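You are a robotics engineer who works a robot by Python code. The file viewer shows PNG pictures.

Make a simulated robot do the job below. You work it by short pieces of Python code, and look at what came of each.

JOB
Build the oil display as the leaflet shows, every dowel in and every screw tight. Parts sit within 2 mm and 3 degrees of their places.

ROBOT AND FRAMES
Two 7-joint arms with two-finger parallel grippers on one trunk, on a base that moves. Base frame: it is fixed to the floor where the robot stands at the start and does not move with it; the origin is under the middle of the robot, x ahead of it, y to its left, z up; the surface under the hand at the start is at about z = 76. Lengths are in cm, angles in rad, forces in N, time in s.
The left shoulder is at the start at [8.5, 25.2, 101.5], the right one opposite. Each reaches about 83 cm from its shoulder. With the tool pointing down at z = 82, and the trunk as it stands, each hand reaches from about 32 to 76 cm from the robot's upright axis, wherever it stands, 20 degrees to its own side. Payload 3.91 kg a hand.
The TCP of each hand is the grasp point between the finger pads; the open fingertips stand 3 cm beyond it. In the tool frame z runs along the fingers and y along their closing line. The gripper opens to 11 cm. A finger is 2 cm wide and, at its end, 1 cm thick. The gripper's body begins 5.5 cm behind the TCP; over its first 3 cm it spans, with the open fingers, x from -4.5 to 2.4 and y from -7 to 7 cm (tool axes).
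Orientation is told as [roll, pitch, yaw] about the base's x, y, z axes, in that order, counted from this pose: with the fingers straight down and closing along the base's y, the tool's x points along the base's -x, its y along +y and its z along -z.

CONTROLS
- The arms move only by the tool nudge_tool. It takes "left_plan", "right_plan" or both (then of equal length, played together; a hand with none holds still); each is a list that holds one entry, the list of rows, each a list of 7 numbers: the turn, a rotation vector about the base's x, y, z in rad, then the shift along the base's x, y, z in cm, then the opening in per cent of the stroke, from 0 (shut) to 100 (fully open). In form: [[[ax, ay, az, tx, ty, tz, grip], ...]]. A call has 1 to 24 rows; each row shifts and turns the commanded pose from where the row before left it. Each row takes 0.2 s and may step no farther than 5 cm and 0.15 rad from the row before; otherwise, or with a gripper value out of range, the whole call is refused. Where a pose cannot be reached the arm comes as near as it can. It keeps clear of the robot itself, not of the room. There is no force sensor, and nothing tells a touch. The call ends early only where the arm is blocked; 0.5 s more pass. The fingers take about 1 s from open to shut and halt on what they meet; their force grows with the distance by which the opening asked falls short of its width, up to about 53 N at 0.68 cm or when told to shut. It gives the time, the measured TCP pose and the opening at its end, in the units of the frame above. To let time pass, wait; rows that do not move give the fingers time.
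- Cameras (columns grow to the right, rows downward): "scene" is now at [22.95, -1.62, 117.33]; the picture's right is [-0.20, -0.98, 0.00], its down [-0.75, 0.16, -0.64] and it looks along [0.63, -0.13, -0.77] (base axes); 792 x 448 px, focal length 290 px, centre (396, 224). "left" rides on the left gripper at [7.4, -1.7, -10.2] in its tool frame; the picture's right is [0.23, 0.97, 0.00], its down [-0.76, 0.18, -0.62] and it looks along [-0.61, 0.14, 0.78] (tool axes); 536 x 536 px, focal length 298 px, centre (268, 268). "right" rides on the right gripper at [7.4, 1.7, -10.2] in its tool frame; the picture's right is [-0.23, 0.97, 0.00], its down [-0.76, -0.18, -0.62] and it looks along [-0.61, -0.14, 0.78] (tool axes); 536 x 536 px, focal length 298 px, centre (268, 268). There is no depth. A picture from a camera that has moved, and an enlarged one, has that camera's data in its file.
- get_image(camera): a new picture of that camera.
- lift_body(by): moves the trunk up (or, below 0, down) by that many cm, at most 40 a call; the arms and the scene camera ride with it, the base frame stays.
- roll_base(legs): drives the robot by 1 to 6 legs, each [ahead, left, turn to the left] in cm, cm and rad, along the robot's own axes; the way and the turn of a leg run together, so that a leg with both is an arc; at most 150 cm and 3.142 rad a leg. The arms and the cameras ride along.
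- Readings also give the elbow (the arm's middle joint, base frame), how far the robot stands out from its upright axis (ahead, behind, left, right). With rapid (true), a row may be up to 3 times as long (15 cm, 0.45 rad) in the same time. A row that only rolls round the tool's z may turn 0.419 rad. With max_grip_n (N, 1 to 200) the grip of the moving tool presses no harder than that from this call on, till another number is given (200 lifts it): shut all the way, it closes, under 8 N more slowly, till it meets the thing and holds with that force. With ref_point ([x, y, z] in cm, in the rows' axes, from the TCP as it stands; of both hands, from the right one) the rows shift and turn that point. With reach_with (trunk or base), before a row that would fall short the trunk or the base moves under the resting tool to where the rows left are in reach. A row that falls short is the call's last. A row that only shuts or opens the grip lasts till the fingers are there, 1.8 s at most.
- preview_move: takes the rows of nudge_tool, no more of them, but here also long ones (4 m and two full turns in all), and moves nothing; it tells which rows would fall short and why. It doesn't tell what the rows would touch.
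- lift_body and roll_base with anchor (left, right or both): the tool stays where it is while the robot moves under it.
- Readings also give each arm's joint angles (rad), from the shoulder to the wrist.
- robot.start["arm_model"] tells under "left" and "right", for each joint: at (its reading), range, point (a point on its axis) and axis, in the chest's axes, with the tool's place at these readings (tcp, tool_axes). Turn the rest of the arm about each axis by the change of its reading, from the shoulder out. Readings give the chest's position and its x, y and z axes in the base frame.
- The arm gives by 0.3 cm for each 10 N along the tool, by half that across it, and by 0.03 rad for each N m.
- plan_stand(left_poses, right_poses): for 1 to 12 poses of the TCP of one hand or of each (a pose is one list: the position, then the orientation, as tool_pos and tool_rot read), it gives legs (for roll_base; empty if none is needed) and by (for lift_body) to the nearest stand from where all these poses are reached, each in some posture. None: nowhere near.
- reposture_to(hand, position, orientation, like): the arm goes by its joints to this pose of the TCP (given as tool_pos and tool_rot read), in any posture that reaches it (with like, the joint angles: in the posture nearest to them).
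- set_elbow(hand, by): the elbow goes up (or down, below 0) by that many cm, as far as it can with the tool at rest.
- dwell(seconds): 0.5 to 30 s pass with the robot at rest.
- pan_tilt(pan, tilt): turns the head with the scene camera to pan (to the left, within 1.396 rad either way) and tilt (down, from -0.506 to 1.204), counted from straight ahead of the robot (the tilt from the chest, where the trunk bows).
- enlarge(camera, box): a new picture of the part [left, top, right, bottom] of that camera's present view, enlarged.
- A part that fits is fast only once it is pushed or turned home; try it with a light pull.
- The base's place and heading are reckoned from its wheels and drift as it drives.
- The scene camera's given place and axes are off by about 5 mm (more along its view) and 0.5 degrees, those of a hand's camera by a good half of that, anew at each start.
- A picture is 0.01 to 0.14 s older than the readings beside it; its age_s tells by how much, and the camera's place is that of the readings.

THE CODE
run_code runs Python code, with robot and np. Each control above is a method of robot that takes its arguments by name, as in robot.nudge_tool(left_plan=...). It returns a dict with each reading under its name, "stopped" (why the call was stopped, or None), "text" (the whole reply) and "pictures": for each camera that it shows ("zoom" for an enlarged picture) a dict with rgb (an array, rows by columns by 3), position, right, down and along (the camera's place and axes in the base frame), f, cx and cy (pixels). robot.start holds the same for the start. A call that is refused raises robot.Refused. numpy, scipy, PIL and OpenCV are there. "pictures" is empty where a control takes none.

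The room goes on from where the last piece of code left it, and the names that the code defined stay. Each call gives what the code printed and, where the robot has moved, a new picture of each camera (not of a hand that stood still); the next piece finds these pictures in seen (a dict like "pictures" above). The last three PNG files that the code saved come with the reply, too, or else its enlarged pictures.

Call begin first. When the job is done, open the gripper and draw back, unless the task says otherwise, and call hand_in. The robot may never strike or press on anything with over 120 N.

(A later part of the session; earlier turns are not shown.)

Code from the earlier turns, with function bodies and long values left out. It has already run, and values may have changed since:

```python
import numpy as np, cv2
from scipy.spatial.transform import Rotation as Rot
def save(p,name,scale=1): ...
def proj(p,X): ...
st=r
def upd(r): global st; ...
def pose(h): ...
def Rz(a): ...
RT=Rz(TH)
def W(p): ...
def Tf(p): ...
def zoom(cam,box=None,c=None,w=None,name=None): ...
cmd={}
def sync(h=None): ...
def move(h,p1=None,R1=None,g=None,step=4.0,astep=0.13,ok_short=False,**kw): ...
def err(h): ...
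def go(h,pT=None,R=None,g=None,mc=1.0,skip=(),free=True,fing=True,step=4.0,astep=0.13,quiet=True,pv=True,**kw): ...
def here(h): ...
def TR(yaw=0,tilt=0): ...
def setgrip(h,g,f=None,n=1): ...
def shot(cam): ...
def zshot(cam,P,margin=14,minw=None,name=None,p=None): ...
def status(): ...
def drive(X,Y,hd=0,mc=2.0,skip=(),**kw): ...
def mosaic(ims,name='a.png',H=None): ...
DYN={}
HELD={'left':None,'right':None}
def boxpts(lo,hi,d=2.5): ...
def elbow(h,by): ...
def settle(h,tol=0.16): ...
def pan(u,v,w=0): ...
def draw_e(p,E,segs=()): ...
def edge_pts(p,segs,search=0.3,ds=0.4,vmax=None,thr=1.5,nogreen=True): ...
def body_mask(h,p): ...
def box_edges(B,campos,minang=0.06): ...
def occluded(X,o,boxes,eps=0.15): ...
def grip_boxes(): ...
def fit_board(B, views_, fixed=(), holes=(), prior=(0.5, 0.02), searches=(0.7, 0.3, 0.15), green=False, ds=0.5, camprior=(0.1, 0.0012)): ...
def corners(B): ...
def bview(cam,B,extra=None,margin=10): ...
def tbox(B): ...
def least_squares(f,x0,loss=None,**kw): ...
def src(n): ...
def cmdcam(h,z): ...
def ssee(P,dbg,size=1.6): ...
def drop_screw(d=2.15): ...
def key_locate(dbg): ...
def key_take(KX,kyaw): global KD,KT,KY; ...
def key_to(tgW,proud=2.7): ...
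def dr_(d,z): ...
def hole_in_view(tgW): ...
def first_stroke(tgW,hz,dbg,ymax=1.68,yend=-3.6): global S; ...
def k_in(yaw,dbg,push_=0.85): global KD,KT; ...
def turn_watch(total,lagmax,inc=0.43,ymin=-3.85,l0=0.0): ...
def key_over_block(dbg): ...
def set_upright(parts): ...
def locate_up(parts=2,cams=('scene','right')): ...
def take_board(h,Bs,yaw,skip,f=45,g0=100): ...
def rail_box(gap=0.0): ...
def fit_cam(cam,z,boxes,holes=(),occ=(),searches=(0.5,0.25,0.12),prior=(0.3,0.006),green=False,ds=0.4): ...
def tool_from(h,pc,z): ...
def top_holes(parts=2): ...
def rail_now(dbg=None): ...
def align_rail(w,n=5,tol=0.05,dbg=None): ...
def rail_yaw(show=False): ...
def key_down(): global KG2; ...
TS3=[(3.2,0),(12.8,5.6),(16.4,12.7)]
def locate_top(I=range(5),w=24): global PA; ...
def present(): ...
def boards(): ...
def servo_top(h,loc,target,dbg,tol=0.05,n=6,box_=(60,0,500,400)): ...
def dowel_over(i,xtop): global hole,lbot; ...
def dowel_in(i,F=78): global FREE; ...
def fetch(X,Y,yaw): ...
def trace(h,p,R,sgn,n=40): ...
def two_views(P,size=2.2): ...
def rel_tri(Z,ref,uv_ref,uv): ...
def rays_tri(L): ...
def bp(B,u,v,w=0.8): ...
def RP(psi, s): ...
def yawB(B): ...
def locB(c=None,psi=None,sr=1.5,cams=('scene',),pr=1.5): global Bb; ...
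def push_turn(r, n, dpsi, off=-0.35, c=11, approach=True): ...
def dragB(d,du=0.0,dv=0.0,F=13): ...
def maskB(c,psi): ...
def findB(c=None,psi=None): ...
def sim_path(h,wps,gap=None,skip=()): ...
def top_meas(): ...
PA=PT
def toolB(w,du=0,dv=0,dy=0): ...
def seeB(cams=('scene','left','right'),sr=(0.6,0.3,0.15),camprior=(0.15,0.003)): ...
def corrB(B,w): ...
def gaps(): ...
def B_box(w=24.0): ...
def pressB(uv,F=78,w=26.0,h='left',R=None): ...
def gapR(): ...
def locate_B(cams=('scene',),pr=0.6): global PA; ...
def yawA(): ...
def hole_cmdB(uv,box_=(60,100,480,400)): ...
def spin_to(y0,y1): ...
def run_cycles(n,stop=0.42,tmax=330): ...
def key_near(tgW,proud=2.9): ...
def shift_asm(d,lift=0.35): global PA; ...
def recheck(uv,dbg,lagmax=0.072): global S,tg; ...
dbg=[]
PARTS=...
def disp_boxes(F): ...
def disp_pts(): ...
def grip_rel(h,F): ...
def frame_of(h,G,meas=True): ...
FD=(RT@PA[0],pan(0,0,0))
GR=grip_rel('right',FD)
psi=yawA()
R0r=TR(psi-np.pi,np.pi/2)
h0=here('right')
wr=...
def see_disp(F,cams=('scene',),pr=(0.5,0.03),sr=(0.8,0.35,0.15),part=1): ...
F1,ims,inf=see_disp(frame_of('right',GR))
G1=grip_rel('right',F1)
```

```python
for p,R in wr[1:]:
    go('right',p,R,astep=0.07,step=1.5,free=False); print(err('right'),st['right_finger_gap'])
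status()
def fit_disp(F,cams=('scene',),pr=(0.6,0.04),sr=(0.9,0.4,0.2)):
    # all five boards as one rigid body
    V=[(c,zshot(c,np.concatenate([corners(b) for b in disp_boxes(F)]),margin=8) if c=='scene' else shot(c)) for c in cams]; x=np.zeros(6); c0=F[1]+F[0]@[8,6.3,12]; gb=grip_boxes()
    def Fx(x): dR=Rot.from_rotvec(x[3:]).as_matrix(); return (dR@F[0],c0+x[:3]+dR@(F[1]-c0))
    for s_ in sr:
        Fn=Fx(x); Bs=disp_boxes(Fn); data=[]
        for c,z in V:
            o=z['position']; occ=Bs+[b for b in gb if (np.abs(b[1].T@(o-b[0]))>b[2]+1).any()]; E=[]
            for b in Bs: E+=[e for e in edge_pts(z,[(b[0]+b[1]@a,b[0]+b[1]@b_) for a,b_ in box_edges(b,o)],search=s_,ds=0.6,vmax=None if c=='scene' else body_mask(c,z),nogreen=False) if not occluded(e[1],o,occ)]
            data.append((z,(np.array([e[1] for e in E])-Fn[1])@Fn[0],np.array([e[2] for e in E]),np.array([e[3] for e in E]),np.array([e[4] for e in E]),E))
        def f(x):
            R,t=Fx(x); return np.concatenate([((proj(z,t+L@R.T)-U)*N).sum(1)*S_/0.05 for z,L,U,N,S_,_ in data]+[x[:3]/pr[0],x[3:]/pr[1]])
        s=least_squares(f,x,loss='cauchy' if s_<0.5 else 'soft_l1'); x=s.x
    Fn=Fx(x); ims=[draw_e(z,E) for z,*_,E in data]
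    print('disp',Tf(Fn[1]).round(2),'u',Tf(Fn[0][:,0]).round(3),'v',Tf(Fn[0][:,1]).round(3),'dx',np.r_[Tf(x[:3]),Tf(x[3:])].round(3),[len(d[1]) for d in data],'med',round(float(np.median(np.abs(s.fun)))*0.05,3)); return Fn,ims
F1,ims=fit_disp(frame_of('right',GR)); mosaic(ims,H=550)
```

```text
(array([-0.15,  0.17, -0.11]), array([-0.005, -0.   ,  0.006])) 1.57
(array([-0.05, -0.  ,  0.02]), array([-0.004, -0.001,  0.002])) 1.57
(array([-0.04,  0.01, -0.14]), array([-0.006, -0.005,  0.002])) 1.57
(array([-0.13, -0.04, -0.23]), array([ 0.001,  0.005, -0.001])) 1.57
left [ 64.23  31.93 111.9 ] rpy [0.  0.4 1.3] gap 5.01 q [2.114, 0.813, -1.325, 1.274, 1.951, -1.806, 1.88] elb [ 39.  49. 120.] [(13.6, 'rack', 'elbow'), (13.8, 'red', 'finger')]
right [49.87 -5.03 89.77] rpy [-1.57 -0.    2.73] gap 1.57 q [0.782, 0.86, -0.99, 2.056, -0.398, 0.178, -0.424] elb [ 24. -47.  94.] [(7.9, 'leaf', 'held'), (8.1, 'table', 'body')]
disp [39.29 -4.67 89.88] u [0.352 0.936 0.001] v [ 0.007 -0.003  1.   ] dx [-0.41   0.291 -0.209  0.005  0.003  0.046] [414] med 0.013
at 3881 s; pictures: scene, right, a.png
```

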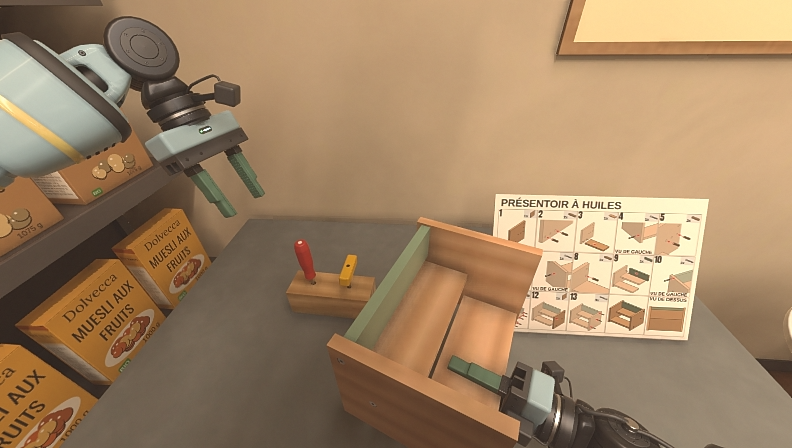

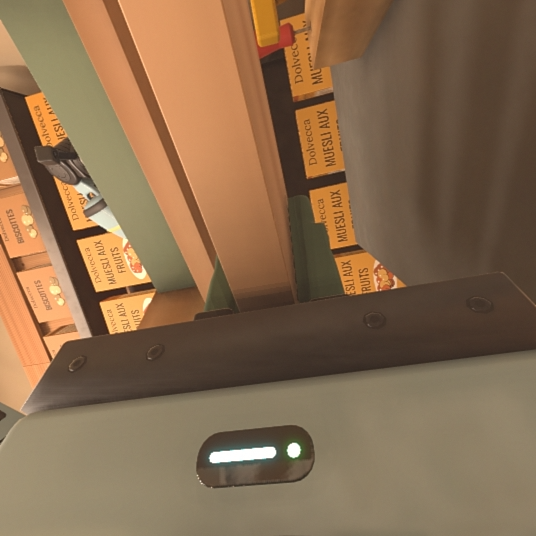

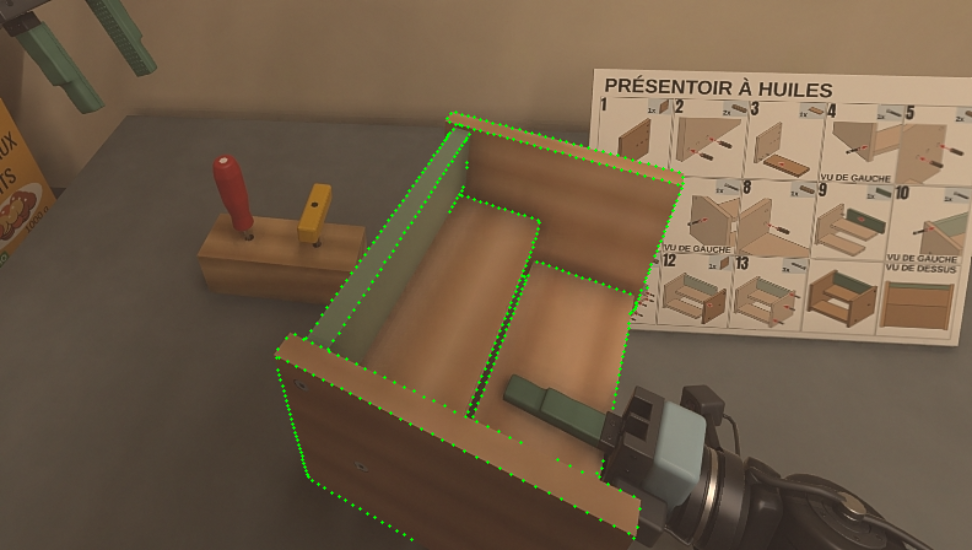

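```python
GR=grip_rel('right',F1); HELD['right']=GR[1]+disp_pts()@GR[0].T
go('right',(50,-5,85.0),step=1.2,free=False,quiet=False,mc=2); status()
F1,ims=fit_disp(frame_of('right',GR)); GR=grip_rel('right',F1)
for k,b in zip(['A','B','s1','s2','s3'],disp_boxes(F1)): DYN[k]=tbox(b)
HELD['right']=None
ux=Tf(F1[0][:,0]); psiD=np.arctan2(ux[1],ux[0]); RLg=TR(psiD-np.pi/2); gp=F1[1]+F1[0]@[16.4,11.6,12]; print(Tf(gp),psiD)
wl=[((60,22,111),TR(0.5,0.15)),(Tf(gp)+[0,0,11],RLg),(Tf(gp)+[0,0,7],RLg),(Tf(gp),RLg)]
sim_path('left',wl,gap=5)
for p,R in wl[:-1]: go('left',p,R,g=45)
settle('left'); status()
z=cmdcam('left',shot('left')); pc,d,inf=fit_cam('left',shot('left'),disp_boxes(F1),green=True); tp,tR=tool_from('left',pc,shot('left')); loc=F1[0].T@(tp-F1[1]); print(inf,loc.round(2),(F1[0].T@tR).round(3)); mosaic(ims+[d],H=480)
```

```text
((3.3, 'table', 'body', np.float64(1.0)), np.float64(0.0), np.float64(0.6), array([ 0.68,  0.77, -0.93,  1.91, -0.42,  0.29, -0.51]))
left [ 64.22  31.94 111.91] rpy [-0.   0.4  1.3] gap 5.01 q [2.114, 0.813, -1.325, 1.274, 1.951, -1.806, 1.88] elb [ 39.  49. 120.] [(13.6, 'rack', 'elbow'), (13.8, 'red', 'finger')]
right [49.77 -4.89 84.95] rpy [-1.57  0.    2.73] gap 1.57 q [0.677, 0.777, -0.934, 1.92, -0.424, 0.288, -0.513] elb [ 22. -45.  92.] [(3.3, 'table', 'body'), (6.0, 'leaf', 'held')]
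disp [39.22 -4.66 85.  ] u [ 0.35   0.937 -0.003] v [0.007 0.001 1.   ] dx [ 0.056 -0.104 -0.078 -0.002  0.004  0.   ] [407] med 0.013
[56.284  6.502 96.474] 1.2128121697461747
[ 60  22 111] ((13.9, 'red', 'finger', np.float64(0.17)), np.float64(0.0), np.float64(0.12), array([ 2.14,  0.64, -1.36,  1.53,  1.83, -1.89,  1.46]))
[ 56.3   6.5 107.5] ((5.5, 's3', 'finger', np.float64(1.0)), np.float64(0.0), np.float64(0.22), array([ 2.1 ,  0.33, -1.38,  1.64,  1.68, -1.78,  0.98]))
[ 56.3   6.5 103.5] ((2.1, 's3', 'finger', np.float64(1.0)), np.float64(0.0), np.float64(0.28), array([ 2.04,  0.34, -1.42,  1.67,  1.62, -1.72,  0.98]))
[56.3  6.5 96.5] ((1.7, 's3', 'finger', np.float64(0.33)), np.float64(0.0), np.float64(0.38), array([ 1.93,  0.35, -1.5 ,  1.69,  1.51, -1.62,  0.98]))
left [ 56.45   6.42 103.51] rpy [-0.    0.   -0.36] gap 5.01 q [2.1, 0.339, -1.513, 1.662, 1.682, -1.655, 0.97] elb [ 46.  35. 120.] [(2.1, 's3', 'finger'), (9.2, 's2', 'finger')]
right [49.81 -4.89 84.93] rpy [-1.57  0.    2.73] gap 1.57 q [0.703, 0.787, -0.977, 1.908, -0.316, 0.283, -0.609] elb [ 23. -45.  92.] [(-0.0, 's1', 'finger'), (3.3, 'table', 'body')]
(236, 0, 0.019) [16.24 18.6  12.38] [[ 0.004  1.    -0.   ]
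 [ 0.006 -0.    -1.   ]
 [-1.     0.004 -0.006]]
at 3888 s; pictures: scene, right, left, a.png
```

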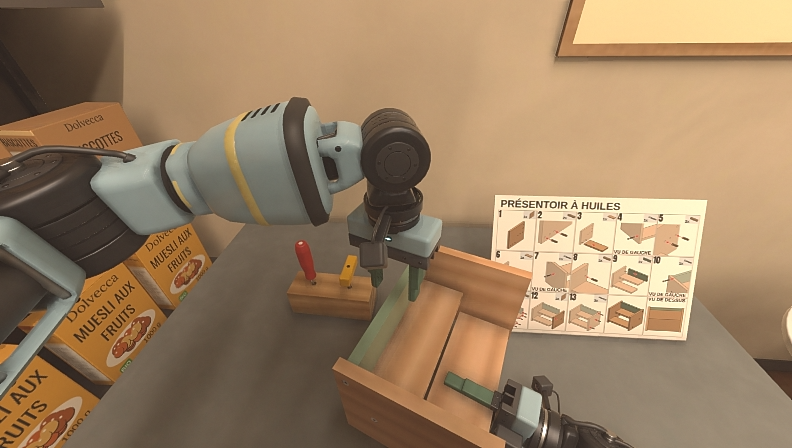

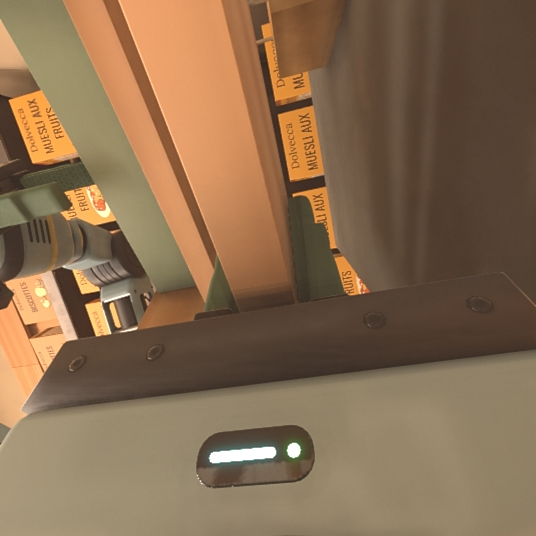

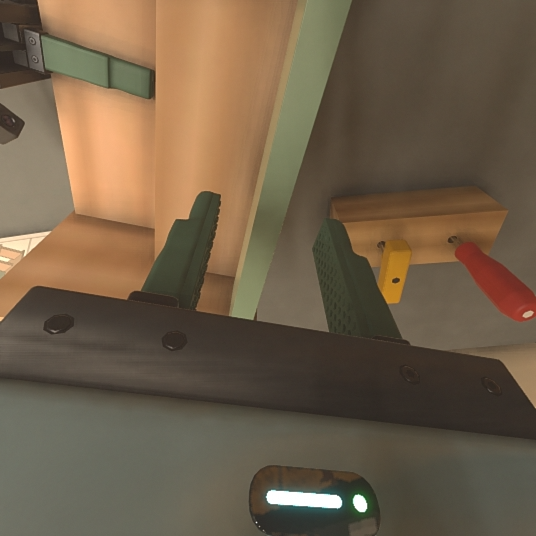

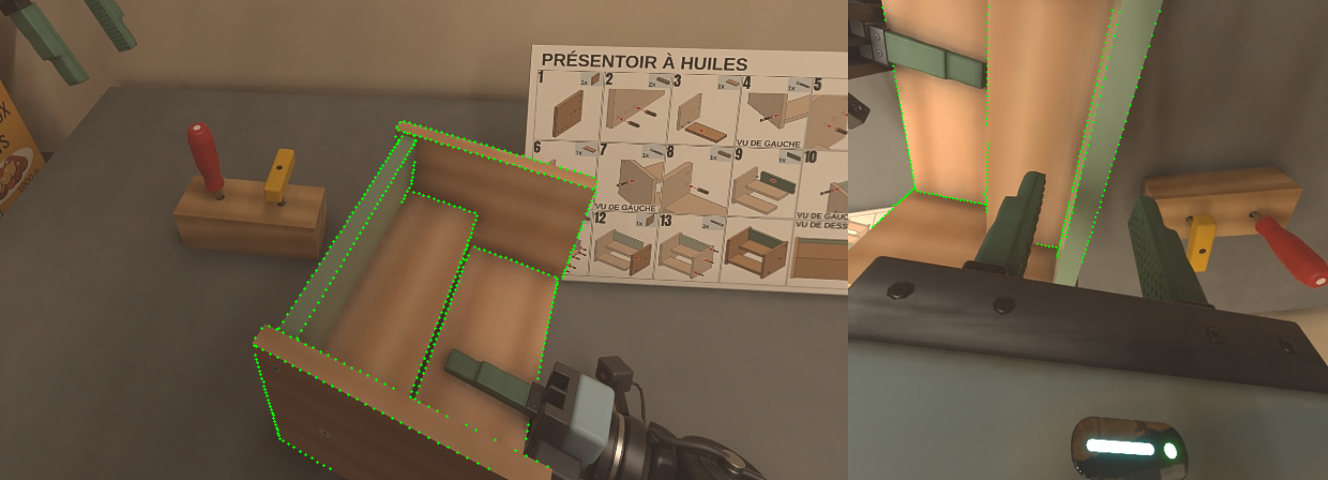

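```python
dl=F1[0]@[16.4-loc[0],0,12-loc[2]]
go('left',Tf(cmd['left'][0]+dl+[0,0,11.3-loc[1]]),step=1.5,quiet=False,mc=0.8)
print(setgrip('left',0,f=200),err('left'),err('right'))
move('left',cmd['left'][0]+[0,0,0.25]); print(setgrip('right',22),err('left'),err('right')); print(setgrip('right',42),err('left'),st['left_finger_gap'])
F2,ims=fit_disp(F1); mosaic(ims,H=500); status()
```

```text
((1.5, 's3', 'finger', np.float64(1.0)), np.float64(0.0), np.float64(0.46), array([ 1.99,  0.36, -1.59,  1.7 ,  1.56, -1.55,  0.98]))
1.58 (array([ 0.06,  0.03, -0.12]), array([ 0.01 , -0.004, -0.   ])) (array([-0.19,  0.01,  0.04]), array([-0.007,  0.002, -0.001]))
2.39 (array([ 0.05,  0.01, -0.43]), array([ 0.021, -0.008, -0.   ])) (array([-0.1 ,  0.12,  0.05]), array([ 0.003, -0.001,  0.006]))
4.59 (array([ 0.04, -0.02, -0.47]), array([ 0.032, -0.014, -0.   ])) 1.58
disp [39.37 -4.28 84.45] u [0.353 0.935 0.021] v [-0.002 -0.021  1.   ] dx [ 0.106  0.2   -0.352  0.022 -0.009 -0.003] [307] med 0.015
left [56.11  6.7  95.94] rpy [ 0.04 -0.   -0.36] gap 1.58 q [2.0, 0.34, -1.607, 1.7, 1.55, -1.564, 0.998] elb [ 46.  36. 116.] [(-0.2, 's3', 'finger'), (1.6, 's2', 'finger')]
right [49.94 -4.98 85.04] rpy [-1.57  0.    2.73] gap 4.59 q [0.679, 0.777, -0.941, 1.909, -0.407, 0.291, -0.529] elb [ 22. -45.  92.] [(0.2, 's1', 'body'), (2.0, 's2', 'finger')]
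at 3895 s; pictures: scene, right, left, a.png
```

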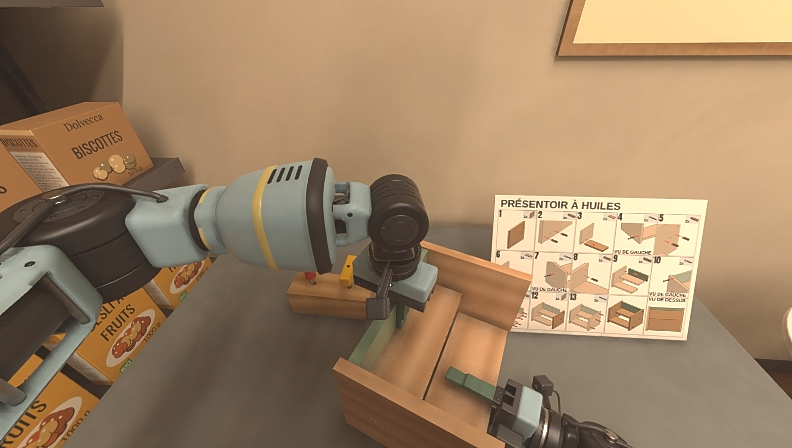

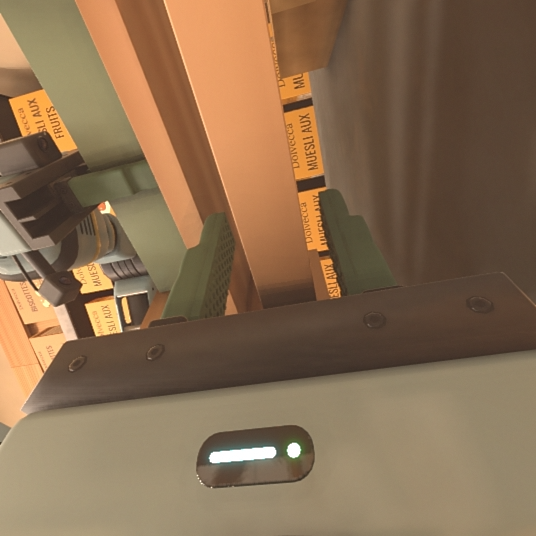

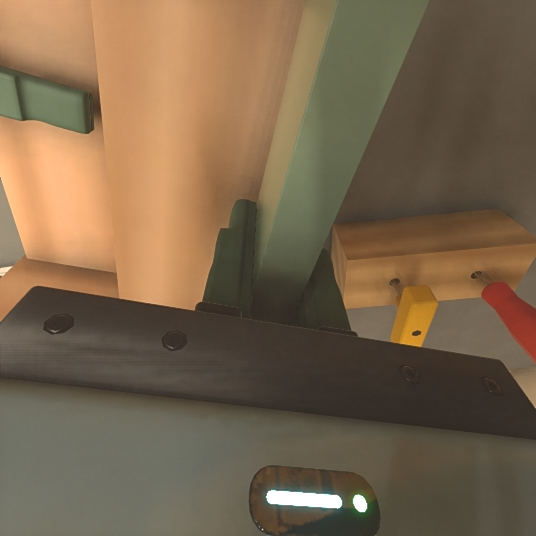

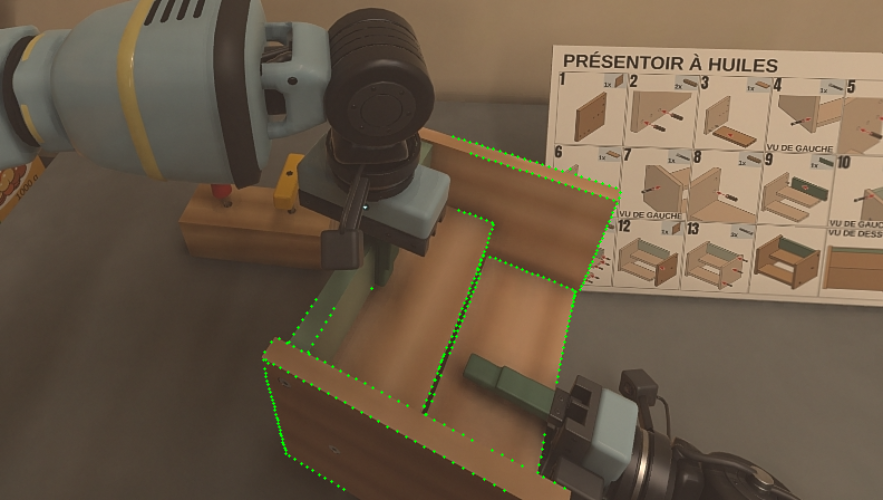

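```python
move('right',cmd['right'][0]-cmd['right'][1][:,2]*11+[0,0,-0.3],step=2); sync('right')
go('right',(46,-24,92),skip=(),quiet=False); go('right',(46,-34,100),TR(1.3-np.pi,1.2),quiet=False)
GL=grip_rel('left',F2); DYN.clear(); HELD['left']=GL[1]+disp_pts()@GL[0].T
pm,Rm=pose('left'); pc_,Rc_=cmd['left']; Esag=(Rc_.T@(pm-pc_),Rc_.T@Rm)    # sag under load, in the tool's axes
def toolD(cx,cy,psi,zb):
    u=np.array([np.cos(psi),np.sin(psi),0]); v=np.array([0,0,1.]); RF=RT@np.c_[u,v,np.cross(u,v)]
    o=W([cx,cy,zb+2.2])-RF@[8,0,12]; Rm=RF@GL[0].T; pm=o-Rm@GL[1]; Rc=Rm@Esag[1].T; return Tf(pm-Rc@Esag[0]),Rc
wl=[toolD(51.5,-0.5,a,81) for a in (1.2,0.9,0.6,0.3,0.0)]+[toolD(51.5,-0.5,0,77.2)]
sim_path('left',wl[:-1],gap=1.6)
for p,R in wl[:-1]: go('left',p,R,astep=0.06,step=1.2,free=False,mc=2)
go('left',*wl[-1],step=1.0,free=False,mc=0.2); status()
F3,ims=fit_disp(frame_of('left',GL)); mosaic(ims,H=500); print(np.concatenate([corners(b) for b in disp_boxes(F3)])[:,2].min())
```

```text
((4.7, 'table', 'body', np.float64(0.25)), np.float64(0.0), np.float64(0.48), array([ 0.14,  1.28, -0.34,  2.04, -0.03,  0.67, -0.67]))
((10.6, 'table', 'body', np.float64(0.09)), np.float64(0.0), np.float64(0.53), array([-0.33,  1.29,  0.63,  1.99, -0.64,  1.08, -1.42]))
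[54.2  7.5 94.9] ((5.3, 'table', 'held', np.float64(1.0)), np.float64(0.0), np.float64(0.5), array([ 1.95,  0.4 , -1.61,  1.78,  1.54, -1.51,  1.01]))
[56.5  6.3 94.9] ((5.3, 'table', 'held', np.float64(0.5)), np.float64(0.0), np.float64(0.5), array([ 1.96,  0.35, -1.61,  1.66,  1.55, -1.51,  0.65]))
[58.3  4.5 94.9] ((5.3, 'table', 'held', np.float64(0.5)), np.float64(0.0), np.float64(0.49), array([ 1.96,  0.27, -1.61,  1.54,  1.56, -1.51,  0.3 ]))
[59.5  2.3 94.9] ((4.9, 'leaf', 'held', np.float64(1.0)), np.float64(0.0), np.float64(0.49), array([ 1.96,  0.19, -1.61,  1.43,  1.57, -1.52, -0.03]))
[59.9 -0.2 94.9] ((5.3, 'table', 'held', np.float64(0.5)), np.float64(0.0), np.float64(0.48), array([ 1.96,  0.11, -1.61,  1.34,  1.57, -1.53, -0.34]))
left [59.83 -0.18 91.08] rpy [-0.03 -0.01 -1.57] gap 1.58 q [1.909, 0.106, -1.632, 1.335, 1.527, -1.484, -0.339] elb [ 47.  28. 113.] [(1.5, 'table', 'held'), (6.2, 'foot', 'held')]
right [ 46.31 -34.06  99.91] rpy [-0.01  1.2  -1.85] gap 4.59 q [-0.284, 1.293, 0.595, 1.984, -0.654, 1.08, -1.401] elb [ 11. -56. 109.] [(21.7, 'table', 'body'), (22.9, 'gusset2', 'body')]
disp [42.92 11.38 80.32] u [ 0.999  0.003 -0.039] v [0.039 0.002 0.999] dx [-0.198 -0.074 -0.131 -0.001 -0.001  0.003] [413] med 0.017
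77.41304065052944
at 3911 s; pictures: scene, right, left, a.png
```

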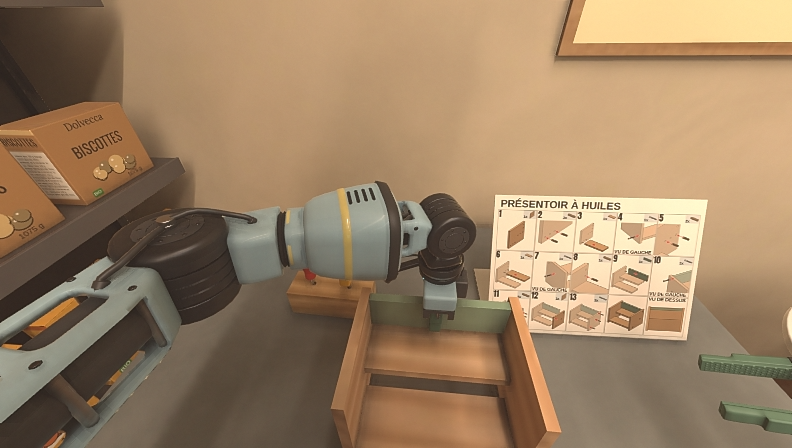

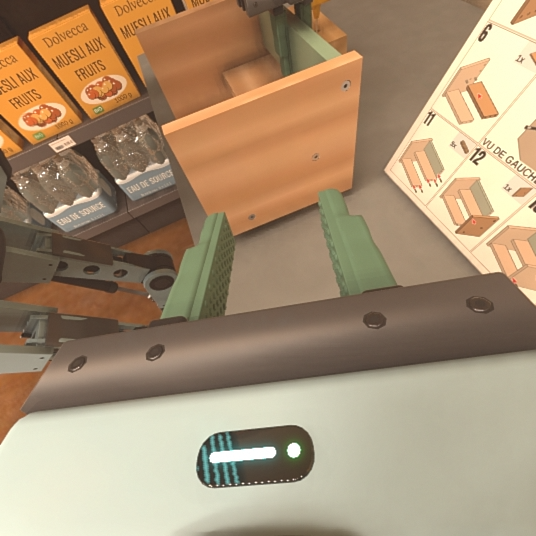

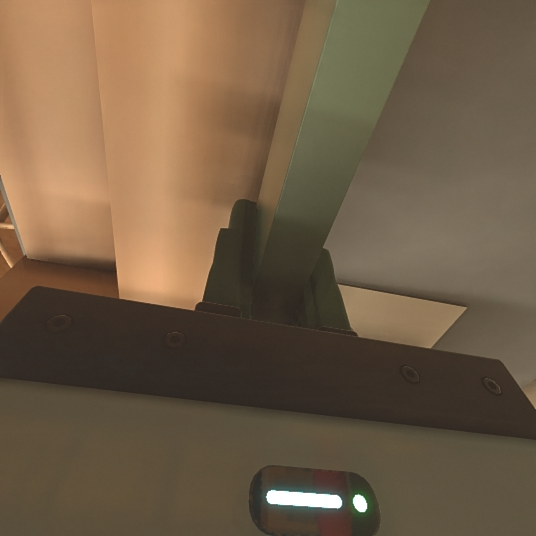

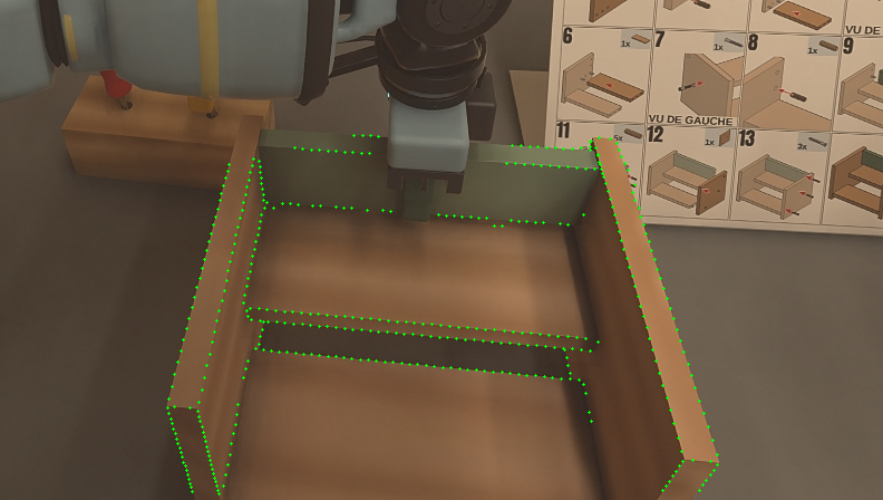

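```python
GL=grip_rel('left',F3); pm,Rm=pose('left'); pc_,Rc_=cmd['left']; Esag=(Rc_.T@(pm-pc_),Rc_.T@Rm); print(err('left'))
p,R=toolD(51.5,-0.5,0,77.0); move('left',W(p),R,step=0.5,astep=0.02)
F3,ims=fit_disp(frame_of('left',GL)); zb=np.concatenate([corners(b) for b in disp_boxes(F3)])[:,2].min(); print(zb,err('left'))
for k in range(8):
    move('left',cmd['left'][0]-[0,0,0.3],step=0.15); e=err('left'); print(round(cmd['left'][0][2],2),e)
    if e[0][2]>0.22: break
F3,ims=fit_disp(frame_of('left',GL)); mosaic(ims,H=500); print(np.concatenate([corners(b) for b in disp_boxes(F3)])[:,2].min())
```

```text
(array([-0.09, -0.01, -0.01]), array([-0.004,  0.005,  0.   ]))
disp [43.57 11.56 79.24] u [1.    0.001 0.003] v [-0.003  0.     1.   ] dx [ 0.097  0.049  0.075 -0.001  0.    -0.001] [391] med 0.016
77.02913112369856 (array([-0.14,  0.02,  0.  ]), array([-0.003,  0.002,  0.002]))
90.31 (array([-0.  , -0.03,  0.07]), array([-0.003,  0.003,  0.002]))
90.01 (array([ 0.02, -0.07,  0.  ]), array([-0.003,  0.003, -0.   ]))
89.71 (array([-0.02,  0.02, -0.08]), array([-0.003,  0.003, -0.   ]))
89.41 (array([ 0.02, -0.1 ,  0.09]), array([-0.001,  0.004,  0.001]))
89.11 (array([-0.03, -0.06,  0.42]), array([-0.001,  0.004,  0.001]))
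disp [43.58 11.53 78.09] u [ 1. -0.  0.] v [-0.    -0.002  1.   ] dx [ 0.011  0.062 -0.064 -0.     0.001 -0.001] [382] med 0.018
75.82406692903385
at 3915 s; pictures: scene, left, a.png
```

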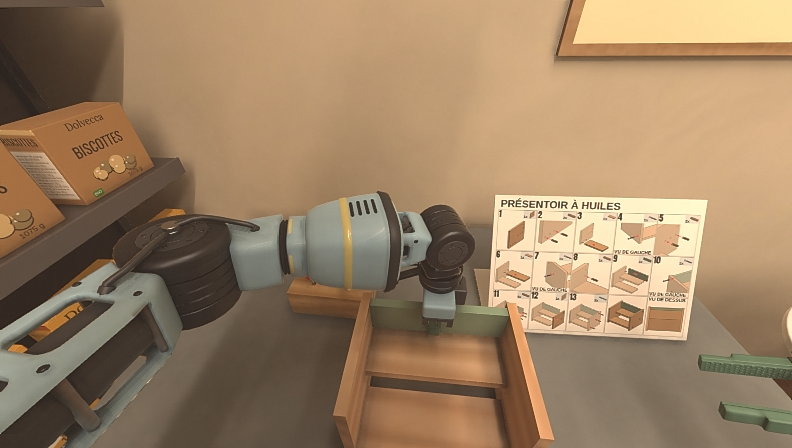

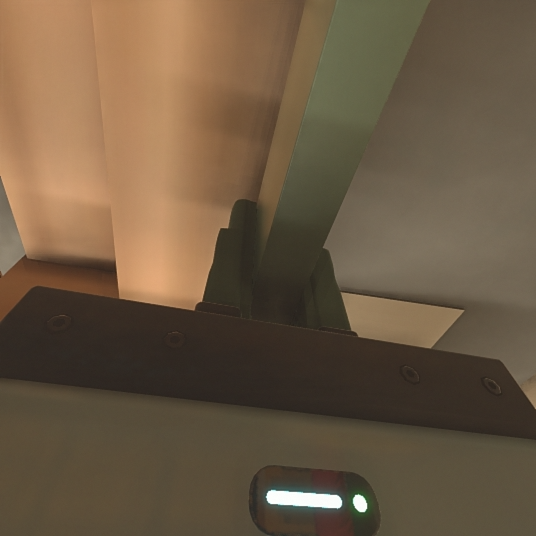

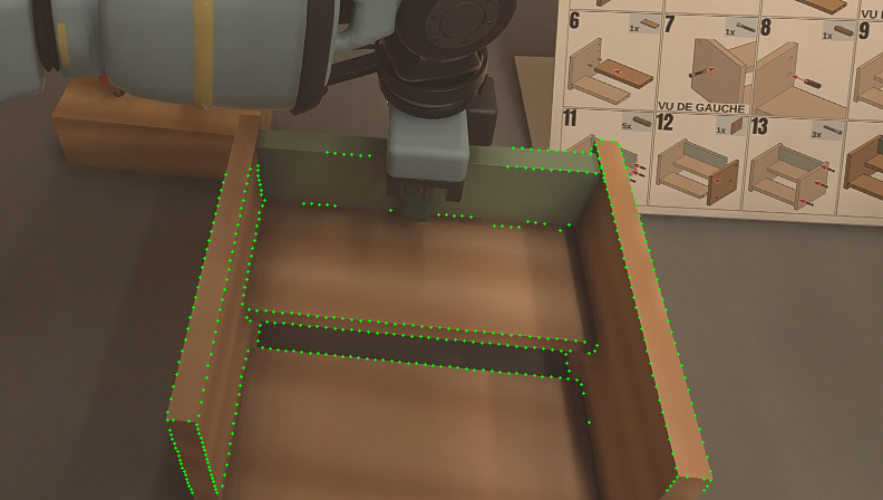

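```python
move('left',cmd['left'][0]+[0,0,0.1]); print(setgrip('left',20),err('left')); print(setgrip('left',45),err('left')); HELD['left']=None
for k,b in zip(['A','B','s1','s2','s3'],disp_boxes(F3)): DYN[k]=tbox(b)
move('left',cmd['left'][0]+[0,0,12],step=2); sync('left')
go('left',(58,18,108),TR(-0.3,0.0)); go('left',(56,30,106),TR(1.0,0.3)); go('left',(54,34,96),TR(1.5,0.95)); status()
upd(robot.pan_tilt(pan=0.0,tilt=0.75)); sync()
F4,ims=fit_disp(F3); save(ims[0],'a.png')
zA=zshot('left',corners(disp_boxes(F4)[0]),margin=15); zB=zshot('right',corners(disp_boxes(F4)[1]),margin=15); mosaic([zA['rgb'],zB['rgb']],'b.png')
```

```text
2.17 (array([-0.06, -0.11,  0.06]), array([-0.001,  0.004,  0.001]))
4.98 (array([-0.06, -0.11,  0.04]), array([-0.001,  0.004,  0.001]))
left [54.18 34.2  96.07] rpy [0.   0.95 1.5 ] gap 4.98 q [1.731, 1.272, -1.517, 1.653, 2.45, -1.204, 1.6] elb [ 26.  58. 113.] [(4.5, 'rack', 'elbow'), (12.3, 'red', 'finger')]
right [ 46.24 -34.06  99.95] rpy [-0.01  1.19 -1.84] gap 4.59 q [-0.283, 1.293, 0.588, 1.983, -0.654, 1.079, -1.403] elb [ 11. -56. 109.] [(17.5, 'B', 'finger'), (21.8, 'table', 'body')]
disp [43.54 11.51 78.14] u [ 1.    -0.002 -0.002] v [ 0.002 -0.002  1.   ] dx [-0.055 -0.033  0.039 -0.     0.002 -0.002] [627] med 0.018
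at 3928 s; pictures: scene, left, a.png, b.png
```

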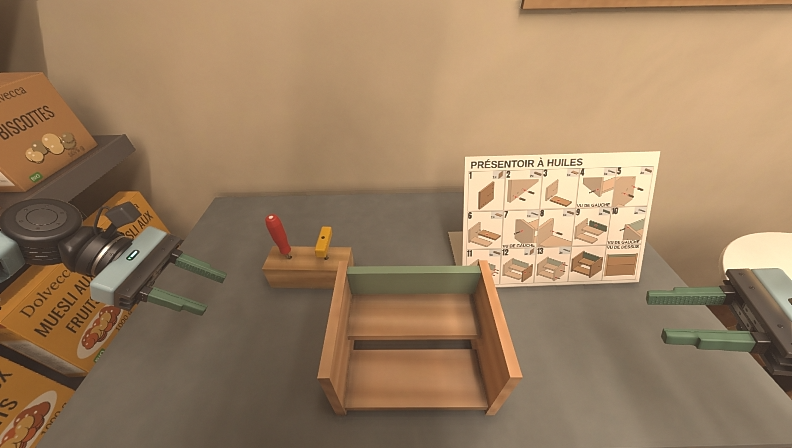

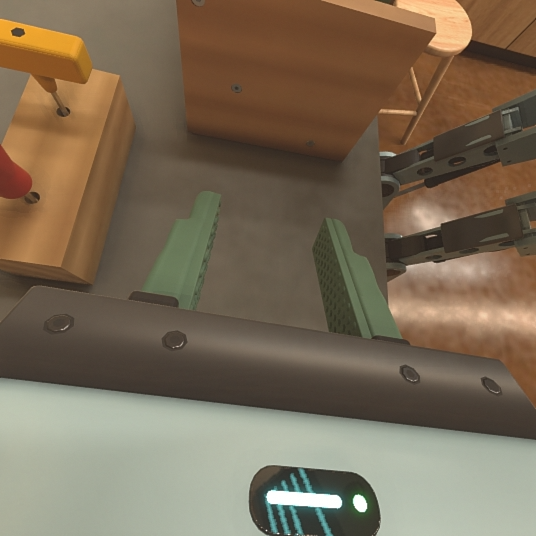

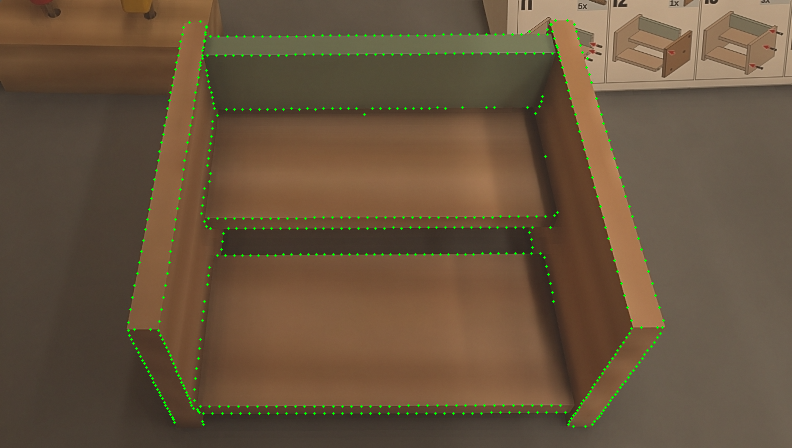

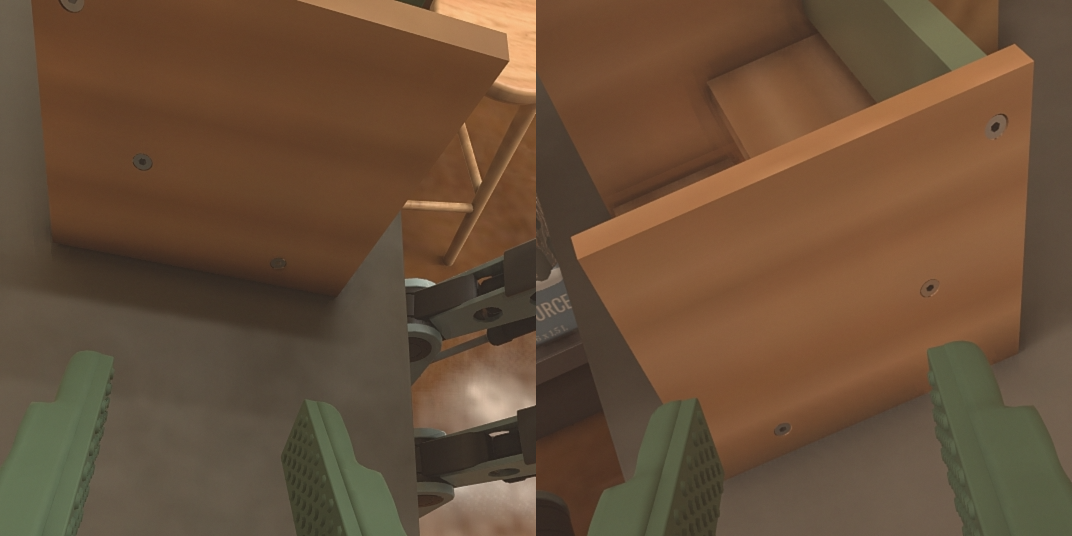

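```python
fp=lambda u,v,w:F4[1]+F4[0]@np.array([u,v,w],float)
ims=[]
for w in (0,24):
    for uv in [(16.4,14.35),(8,6.4),(-1.6,0.8)]: ssee(fp(*uv,w),ims,2.6)
save(np.vstack([np.hstack(ims[:3]),np.hstack(ims[3:])]),'a.png')
z=zoom('scene',[455,145,665,290]); save(z['rgb'],'b.png')
# each board on its own against the rigid model
Bs=disp_boxes(F4); V=[('scene',zshot('scene',np.concatenate([corners(b) for b in Bs]),margin=8))]
for i,nm in enumerate(['A','B','lower','upper','rail']):
    B,im_,inf=fit_board(Bs[i],V,fixed=[b for j,b in enumerate(Bs) if j!=i],prior=(0.2,0.03),searches=(0.3,0.15),green=True,camprior=(0.05,0.001))
    print(nm,(F4[0].T@(B[0]-Bs[i][0])).round(2),np.degrees(Rot.from_matrix(F4[0].T@B[1]).as_rotvec()).round(1),inf['sd'])
```

```text
A [-0.05  0.17  0.15] [-0.  -0.   0.2] [0.036 0.013 0.072 0.001 0.002 0.001]
B [-0.05  0.15 -0.15] [-0.1 -0.   0.1] [0.018 0.024 0.052 0.001 0.001 0.001]
lower [-0.04  0.   -0.02] [-0.   0.   0.5] [0.019 0.03  0.065 0.005 0.004 0.002]
upper [0.05 0.02 0.01] [0.6 0.3 0.9] [0.068 0.076 0.175 0.01  0.007 0.005]
rail [-0.06  0.23  0.05] [0.  0.1 1.4] [0.033 0.017 0.046 0.005 0.002 0.004]
at 3928 s; pictures: a.png, b.png
```

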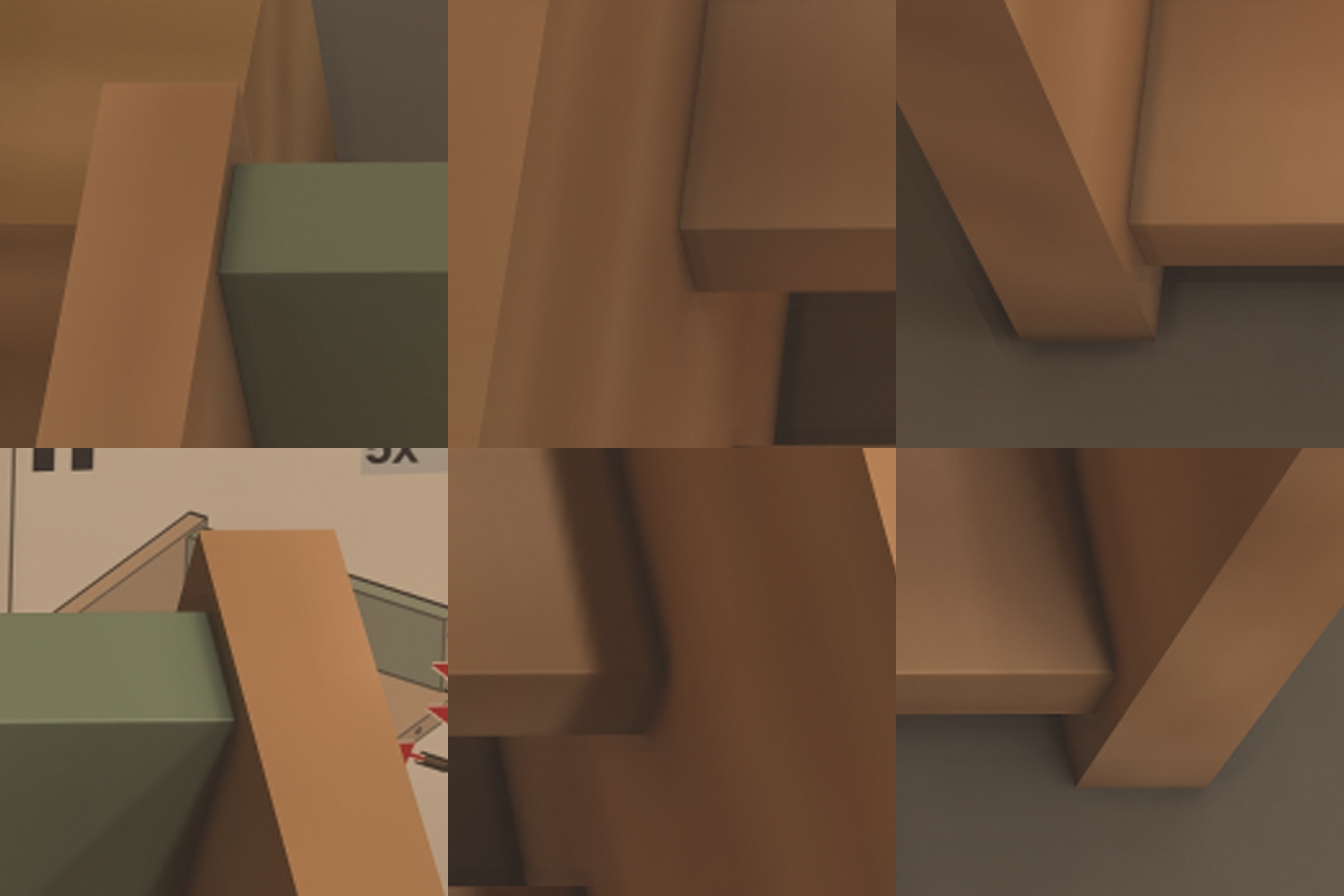

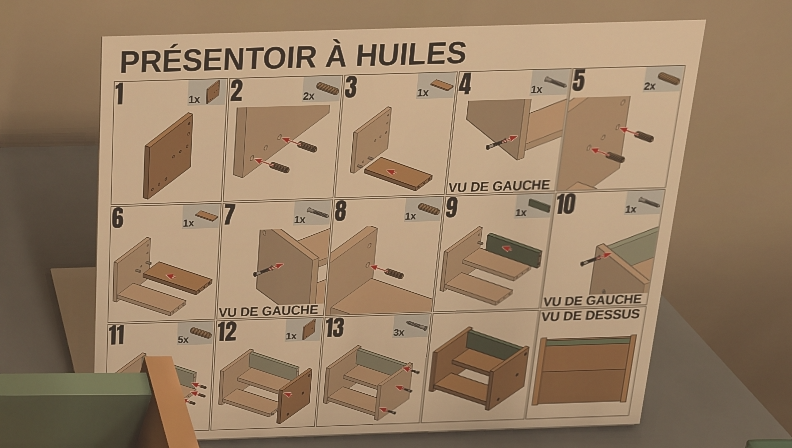

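```python
go('left',(55,33,100),TR(1.5,1.2)); ims=[]
for c,w in (('left',-1.6),('right',25.6)):
    for uv in TS3:
        p=shot(c); P=fp(*uv,w); s_=1.3*p['f']/((P-p['position'])@p['along']); ims.append(cv2.resize(zoom(c,c=proj(p,P),w=max(2*s_,20))['rgb'],(330,330)))
save(np.vstack([np.hstack(ims[:3]),np.hstack(ims[3:])]),'a.png')
go('left',(56,33,107),TR(1.55,1.1),g=100); setgrip('right',100); setgrip('left',100)
drive(-6,1.5); upd(robot.pan_tilt(pan=0.0,tilt=0.55)); sync(); upd(robot.dwell(seconds=2)); status()
save(cv2.resize(shot('scene')['rgb'],(1584,896)),'b.png')
```

```text
base [-5.486  2.051 -0.001]
left [ 41.95  32.73 106.92] rpy [-0.    1.1   1.54] gap 11.01 q [1.897, 1.271, -1.457, 1.646, 2.616, -1.269, 1.749] elb [ 13.  58. 115.] [(4.4, 'rack', 'elbow'), (20.9, 'A', 'finger')]
right [ 32.   -34.04  99.89] rpy [-0.01  1.2  -1.85] gap 10.98 q [-0.283, 1.29, 0.602, 1.986, -0.656, 1.084, -1.395] elb [ -3. -56. 109.] [(19.9, 'B', 'finger'), (21.7, 'table', 'body')]
at 3936 s; pictures: scene, right, left, a.png, b.png
```

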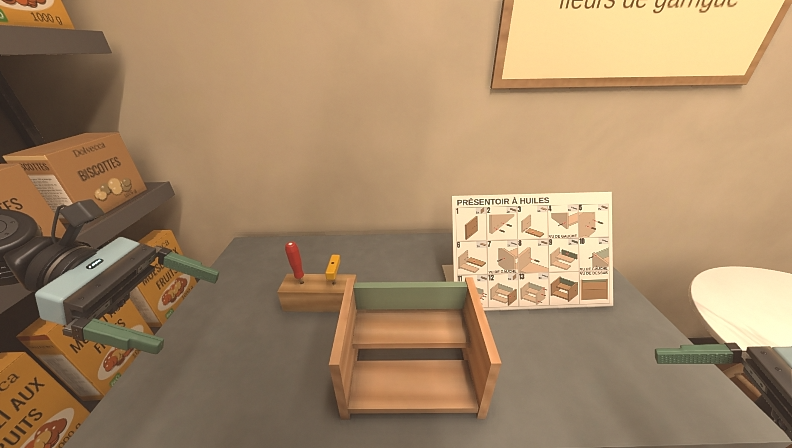

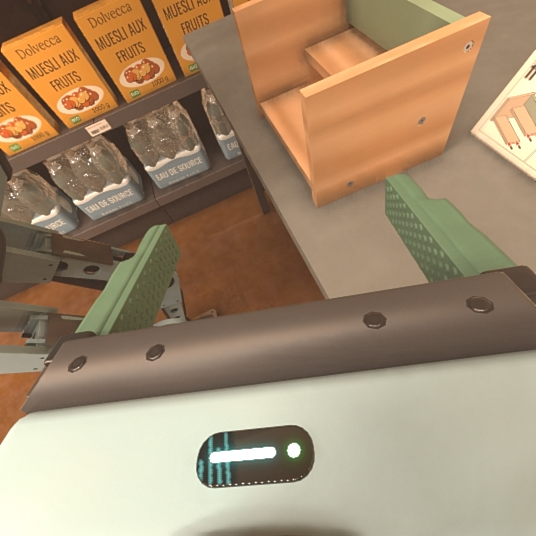

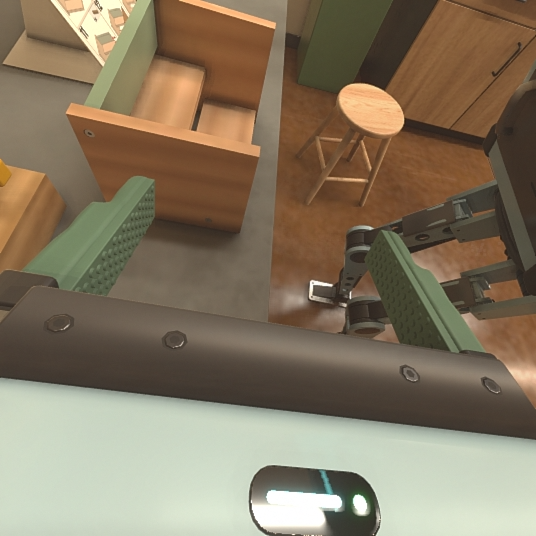

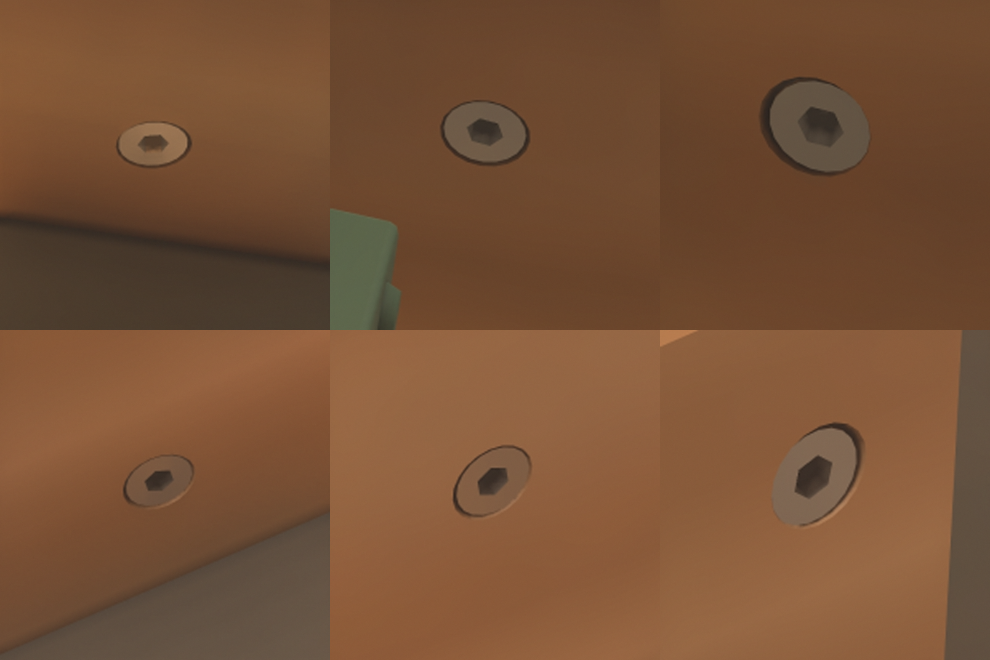

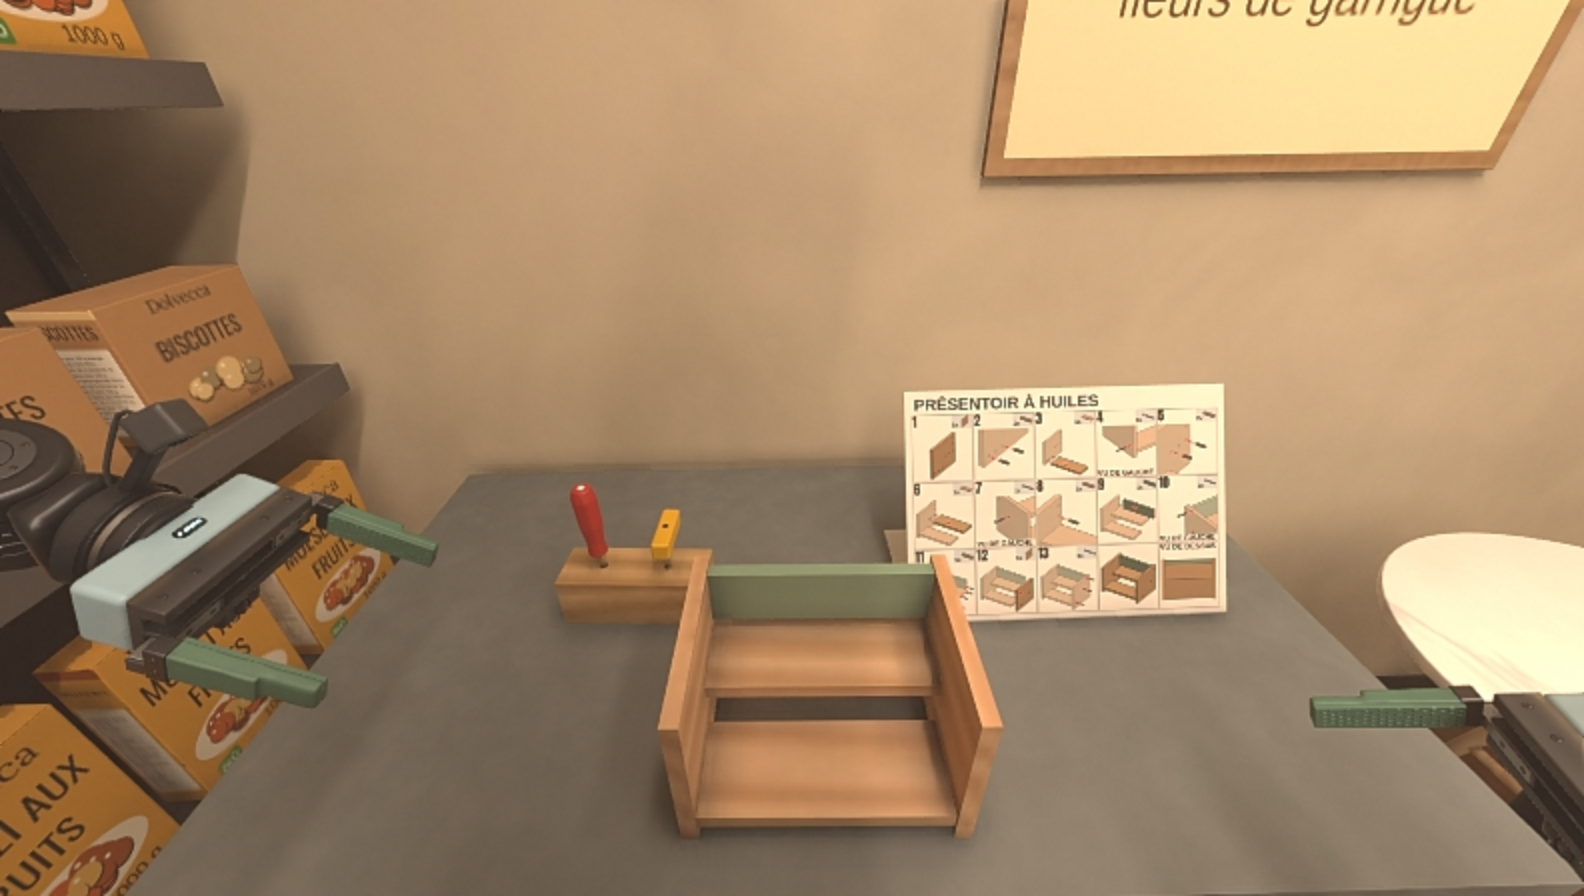

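Request:
hand_in()

```text
Handed in.
```

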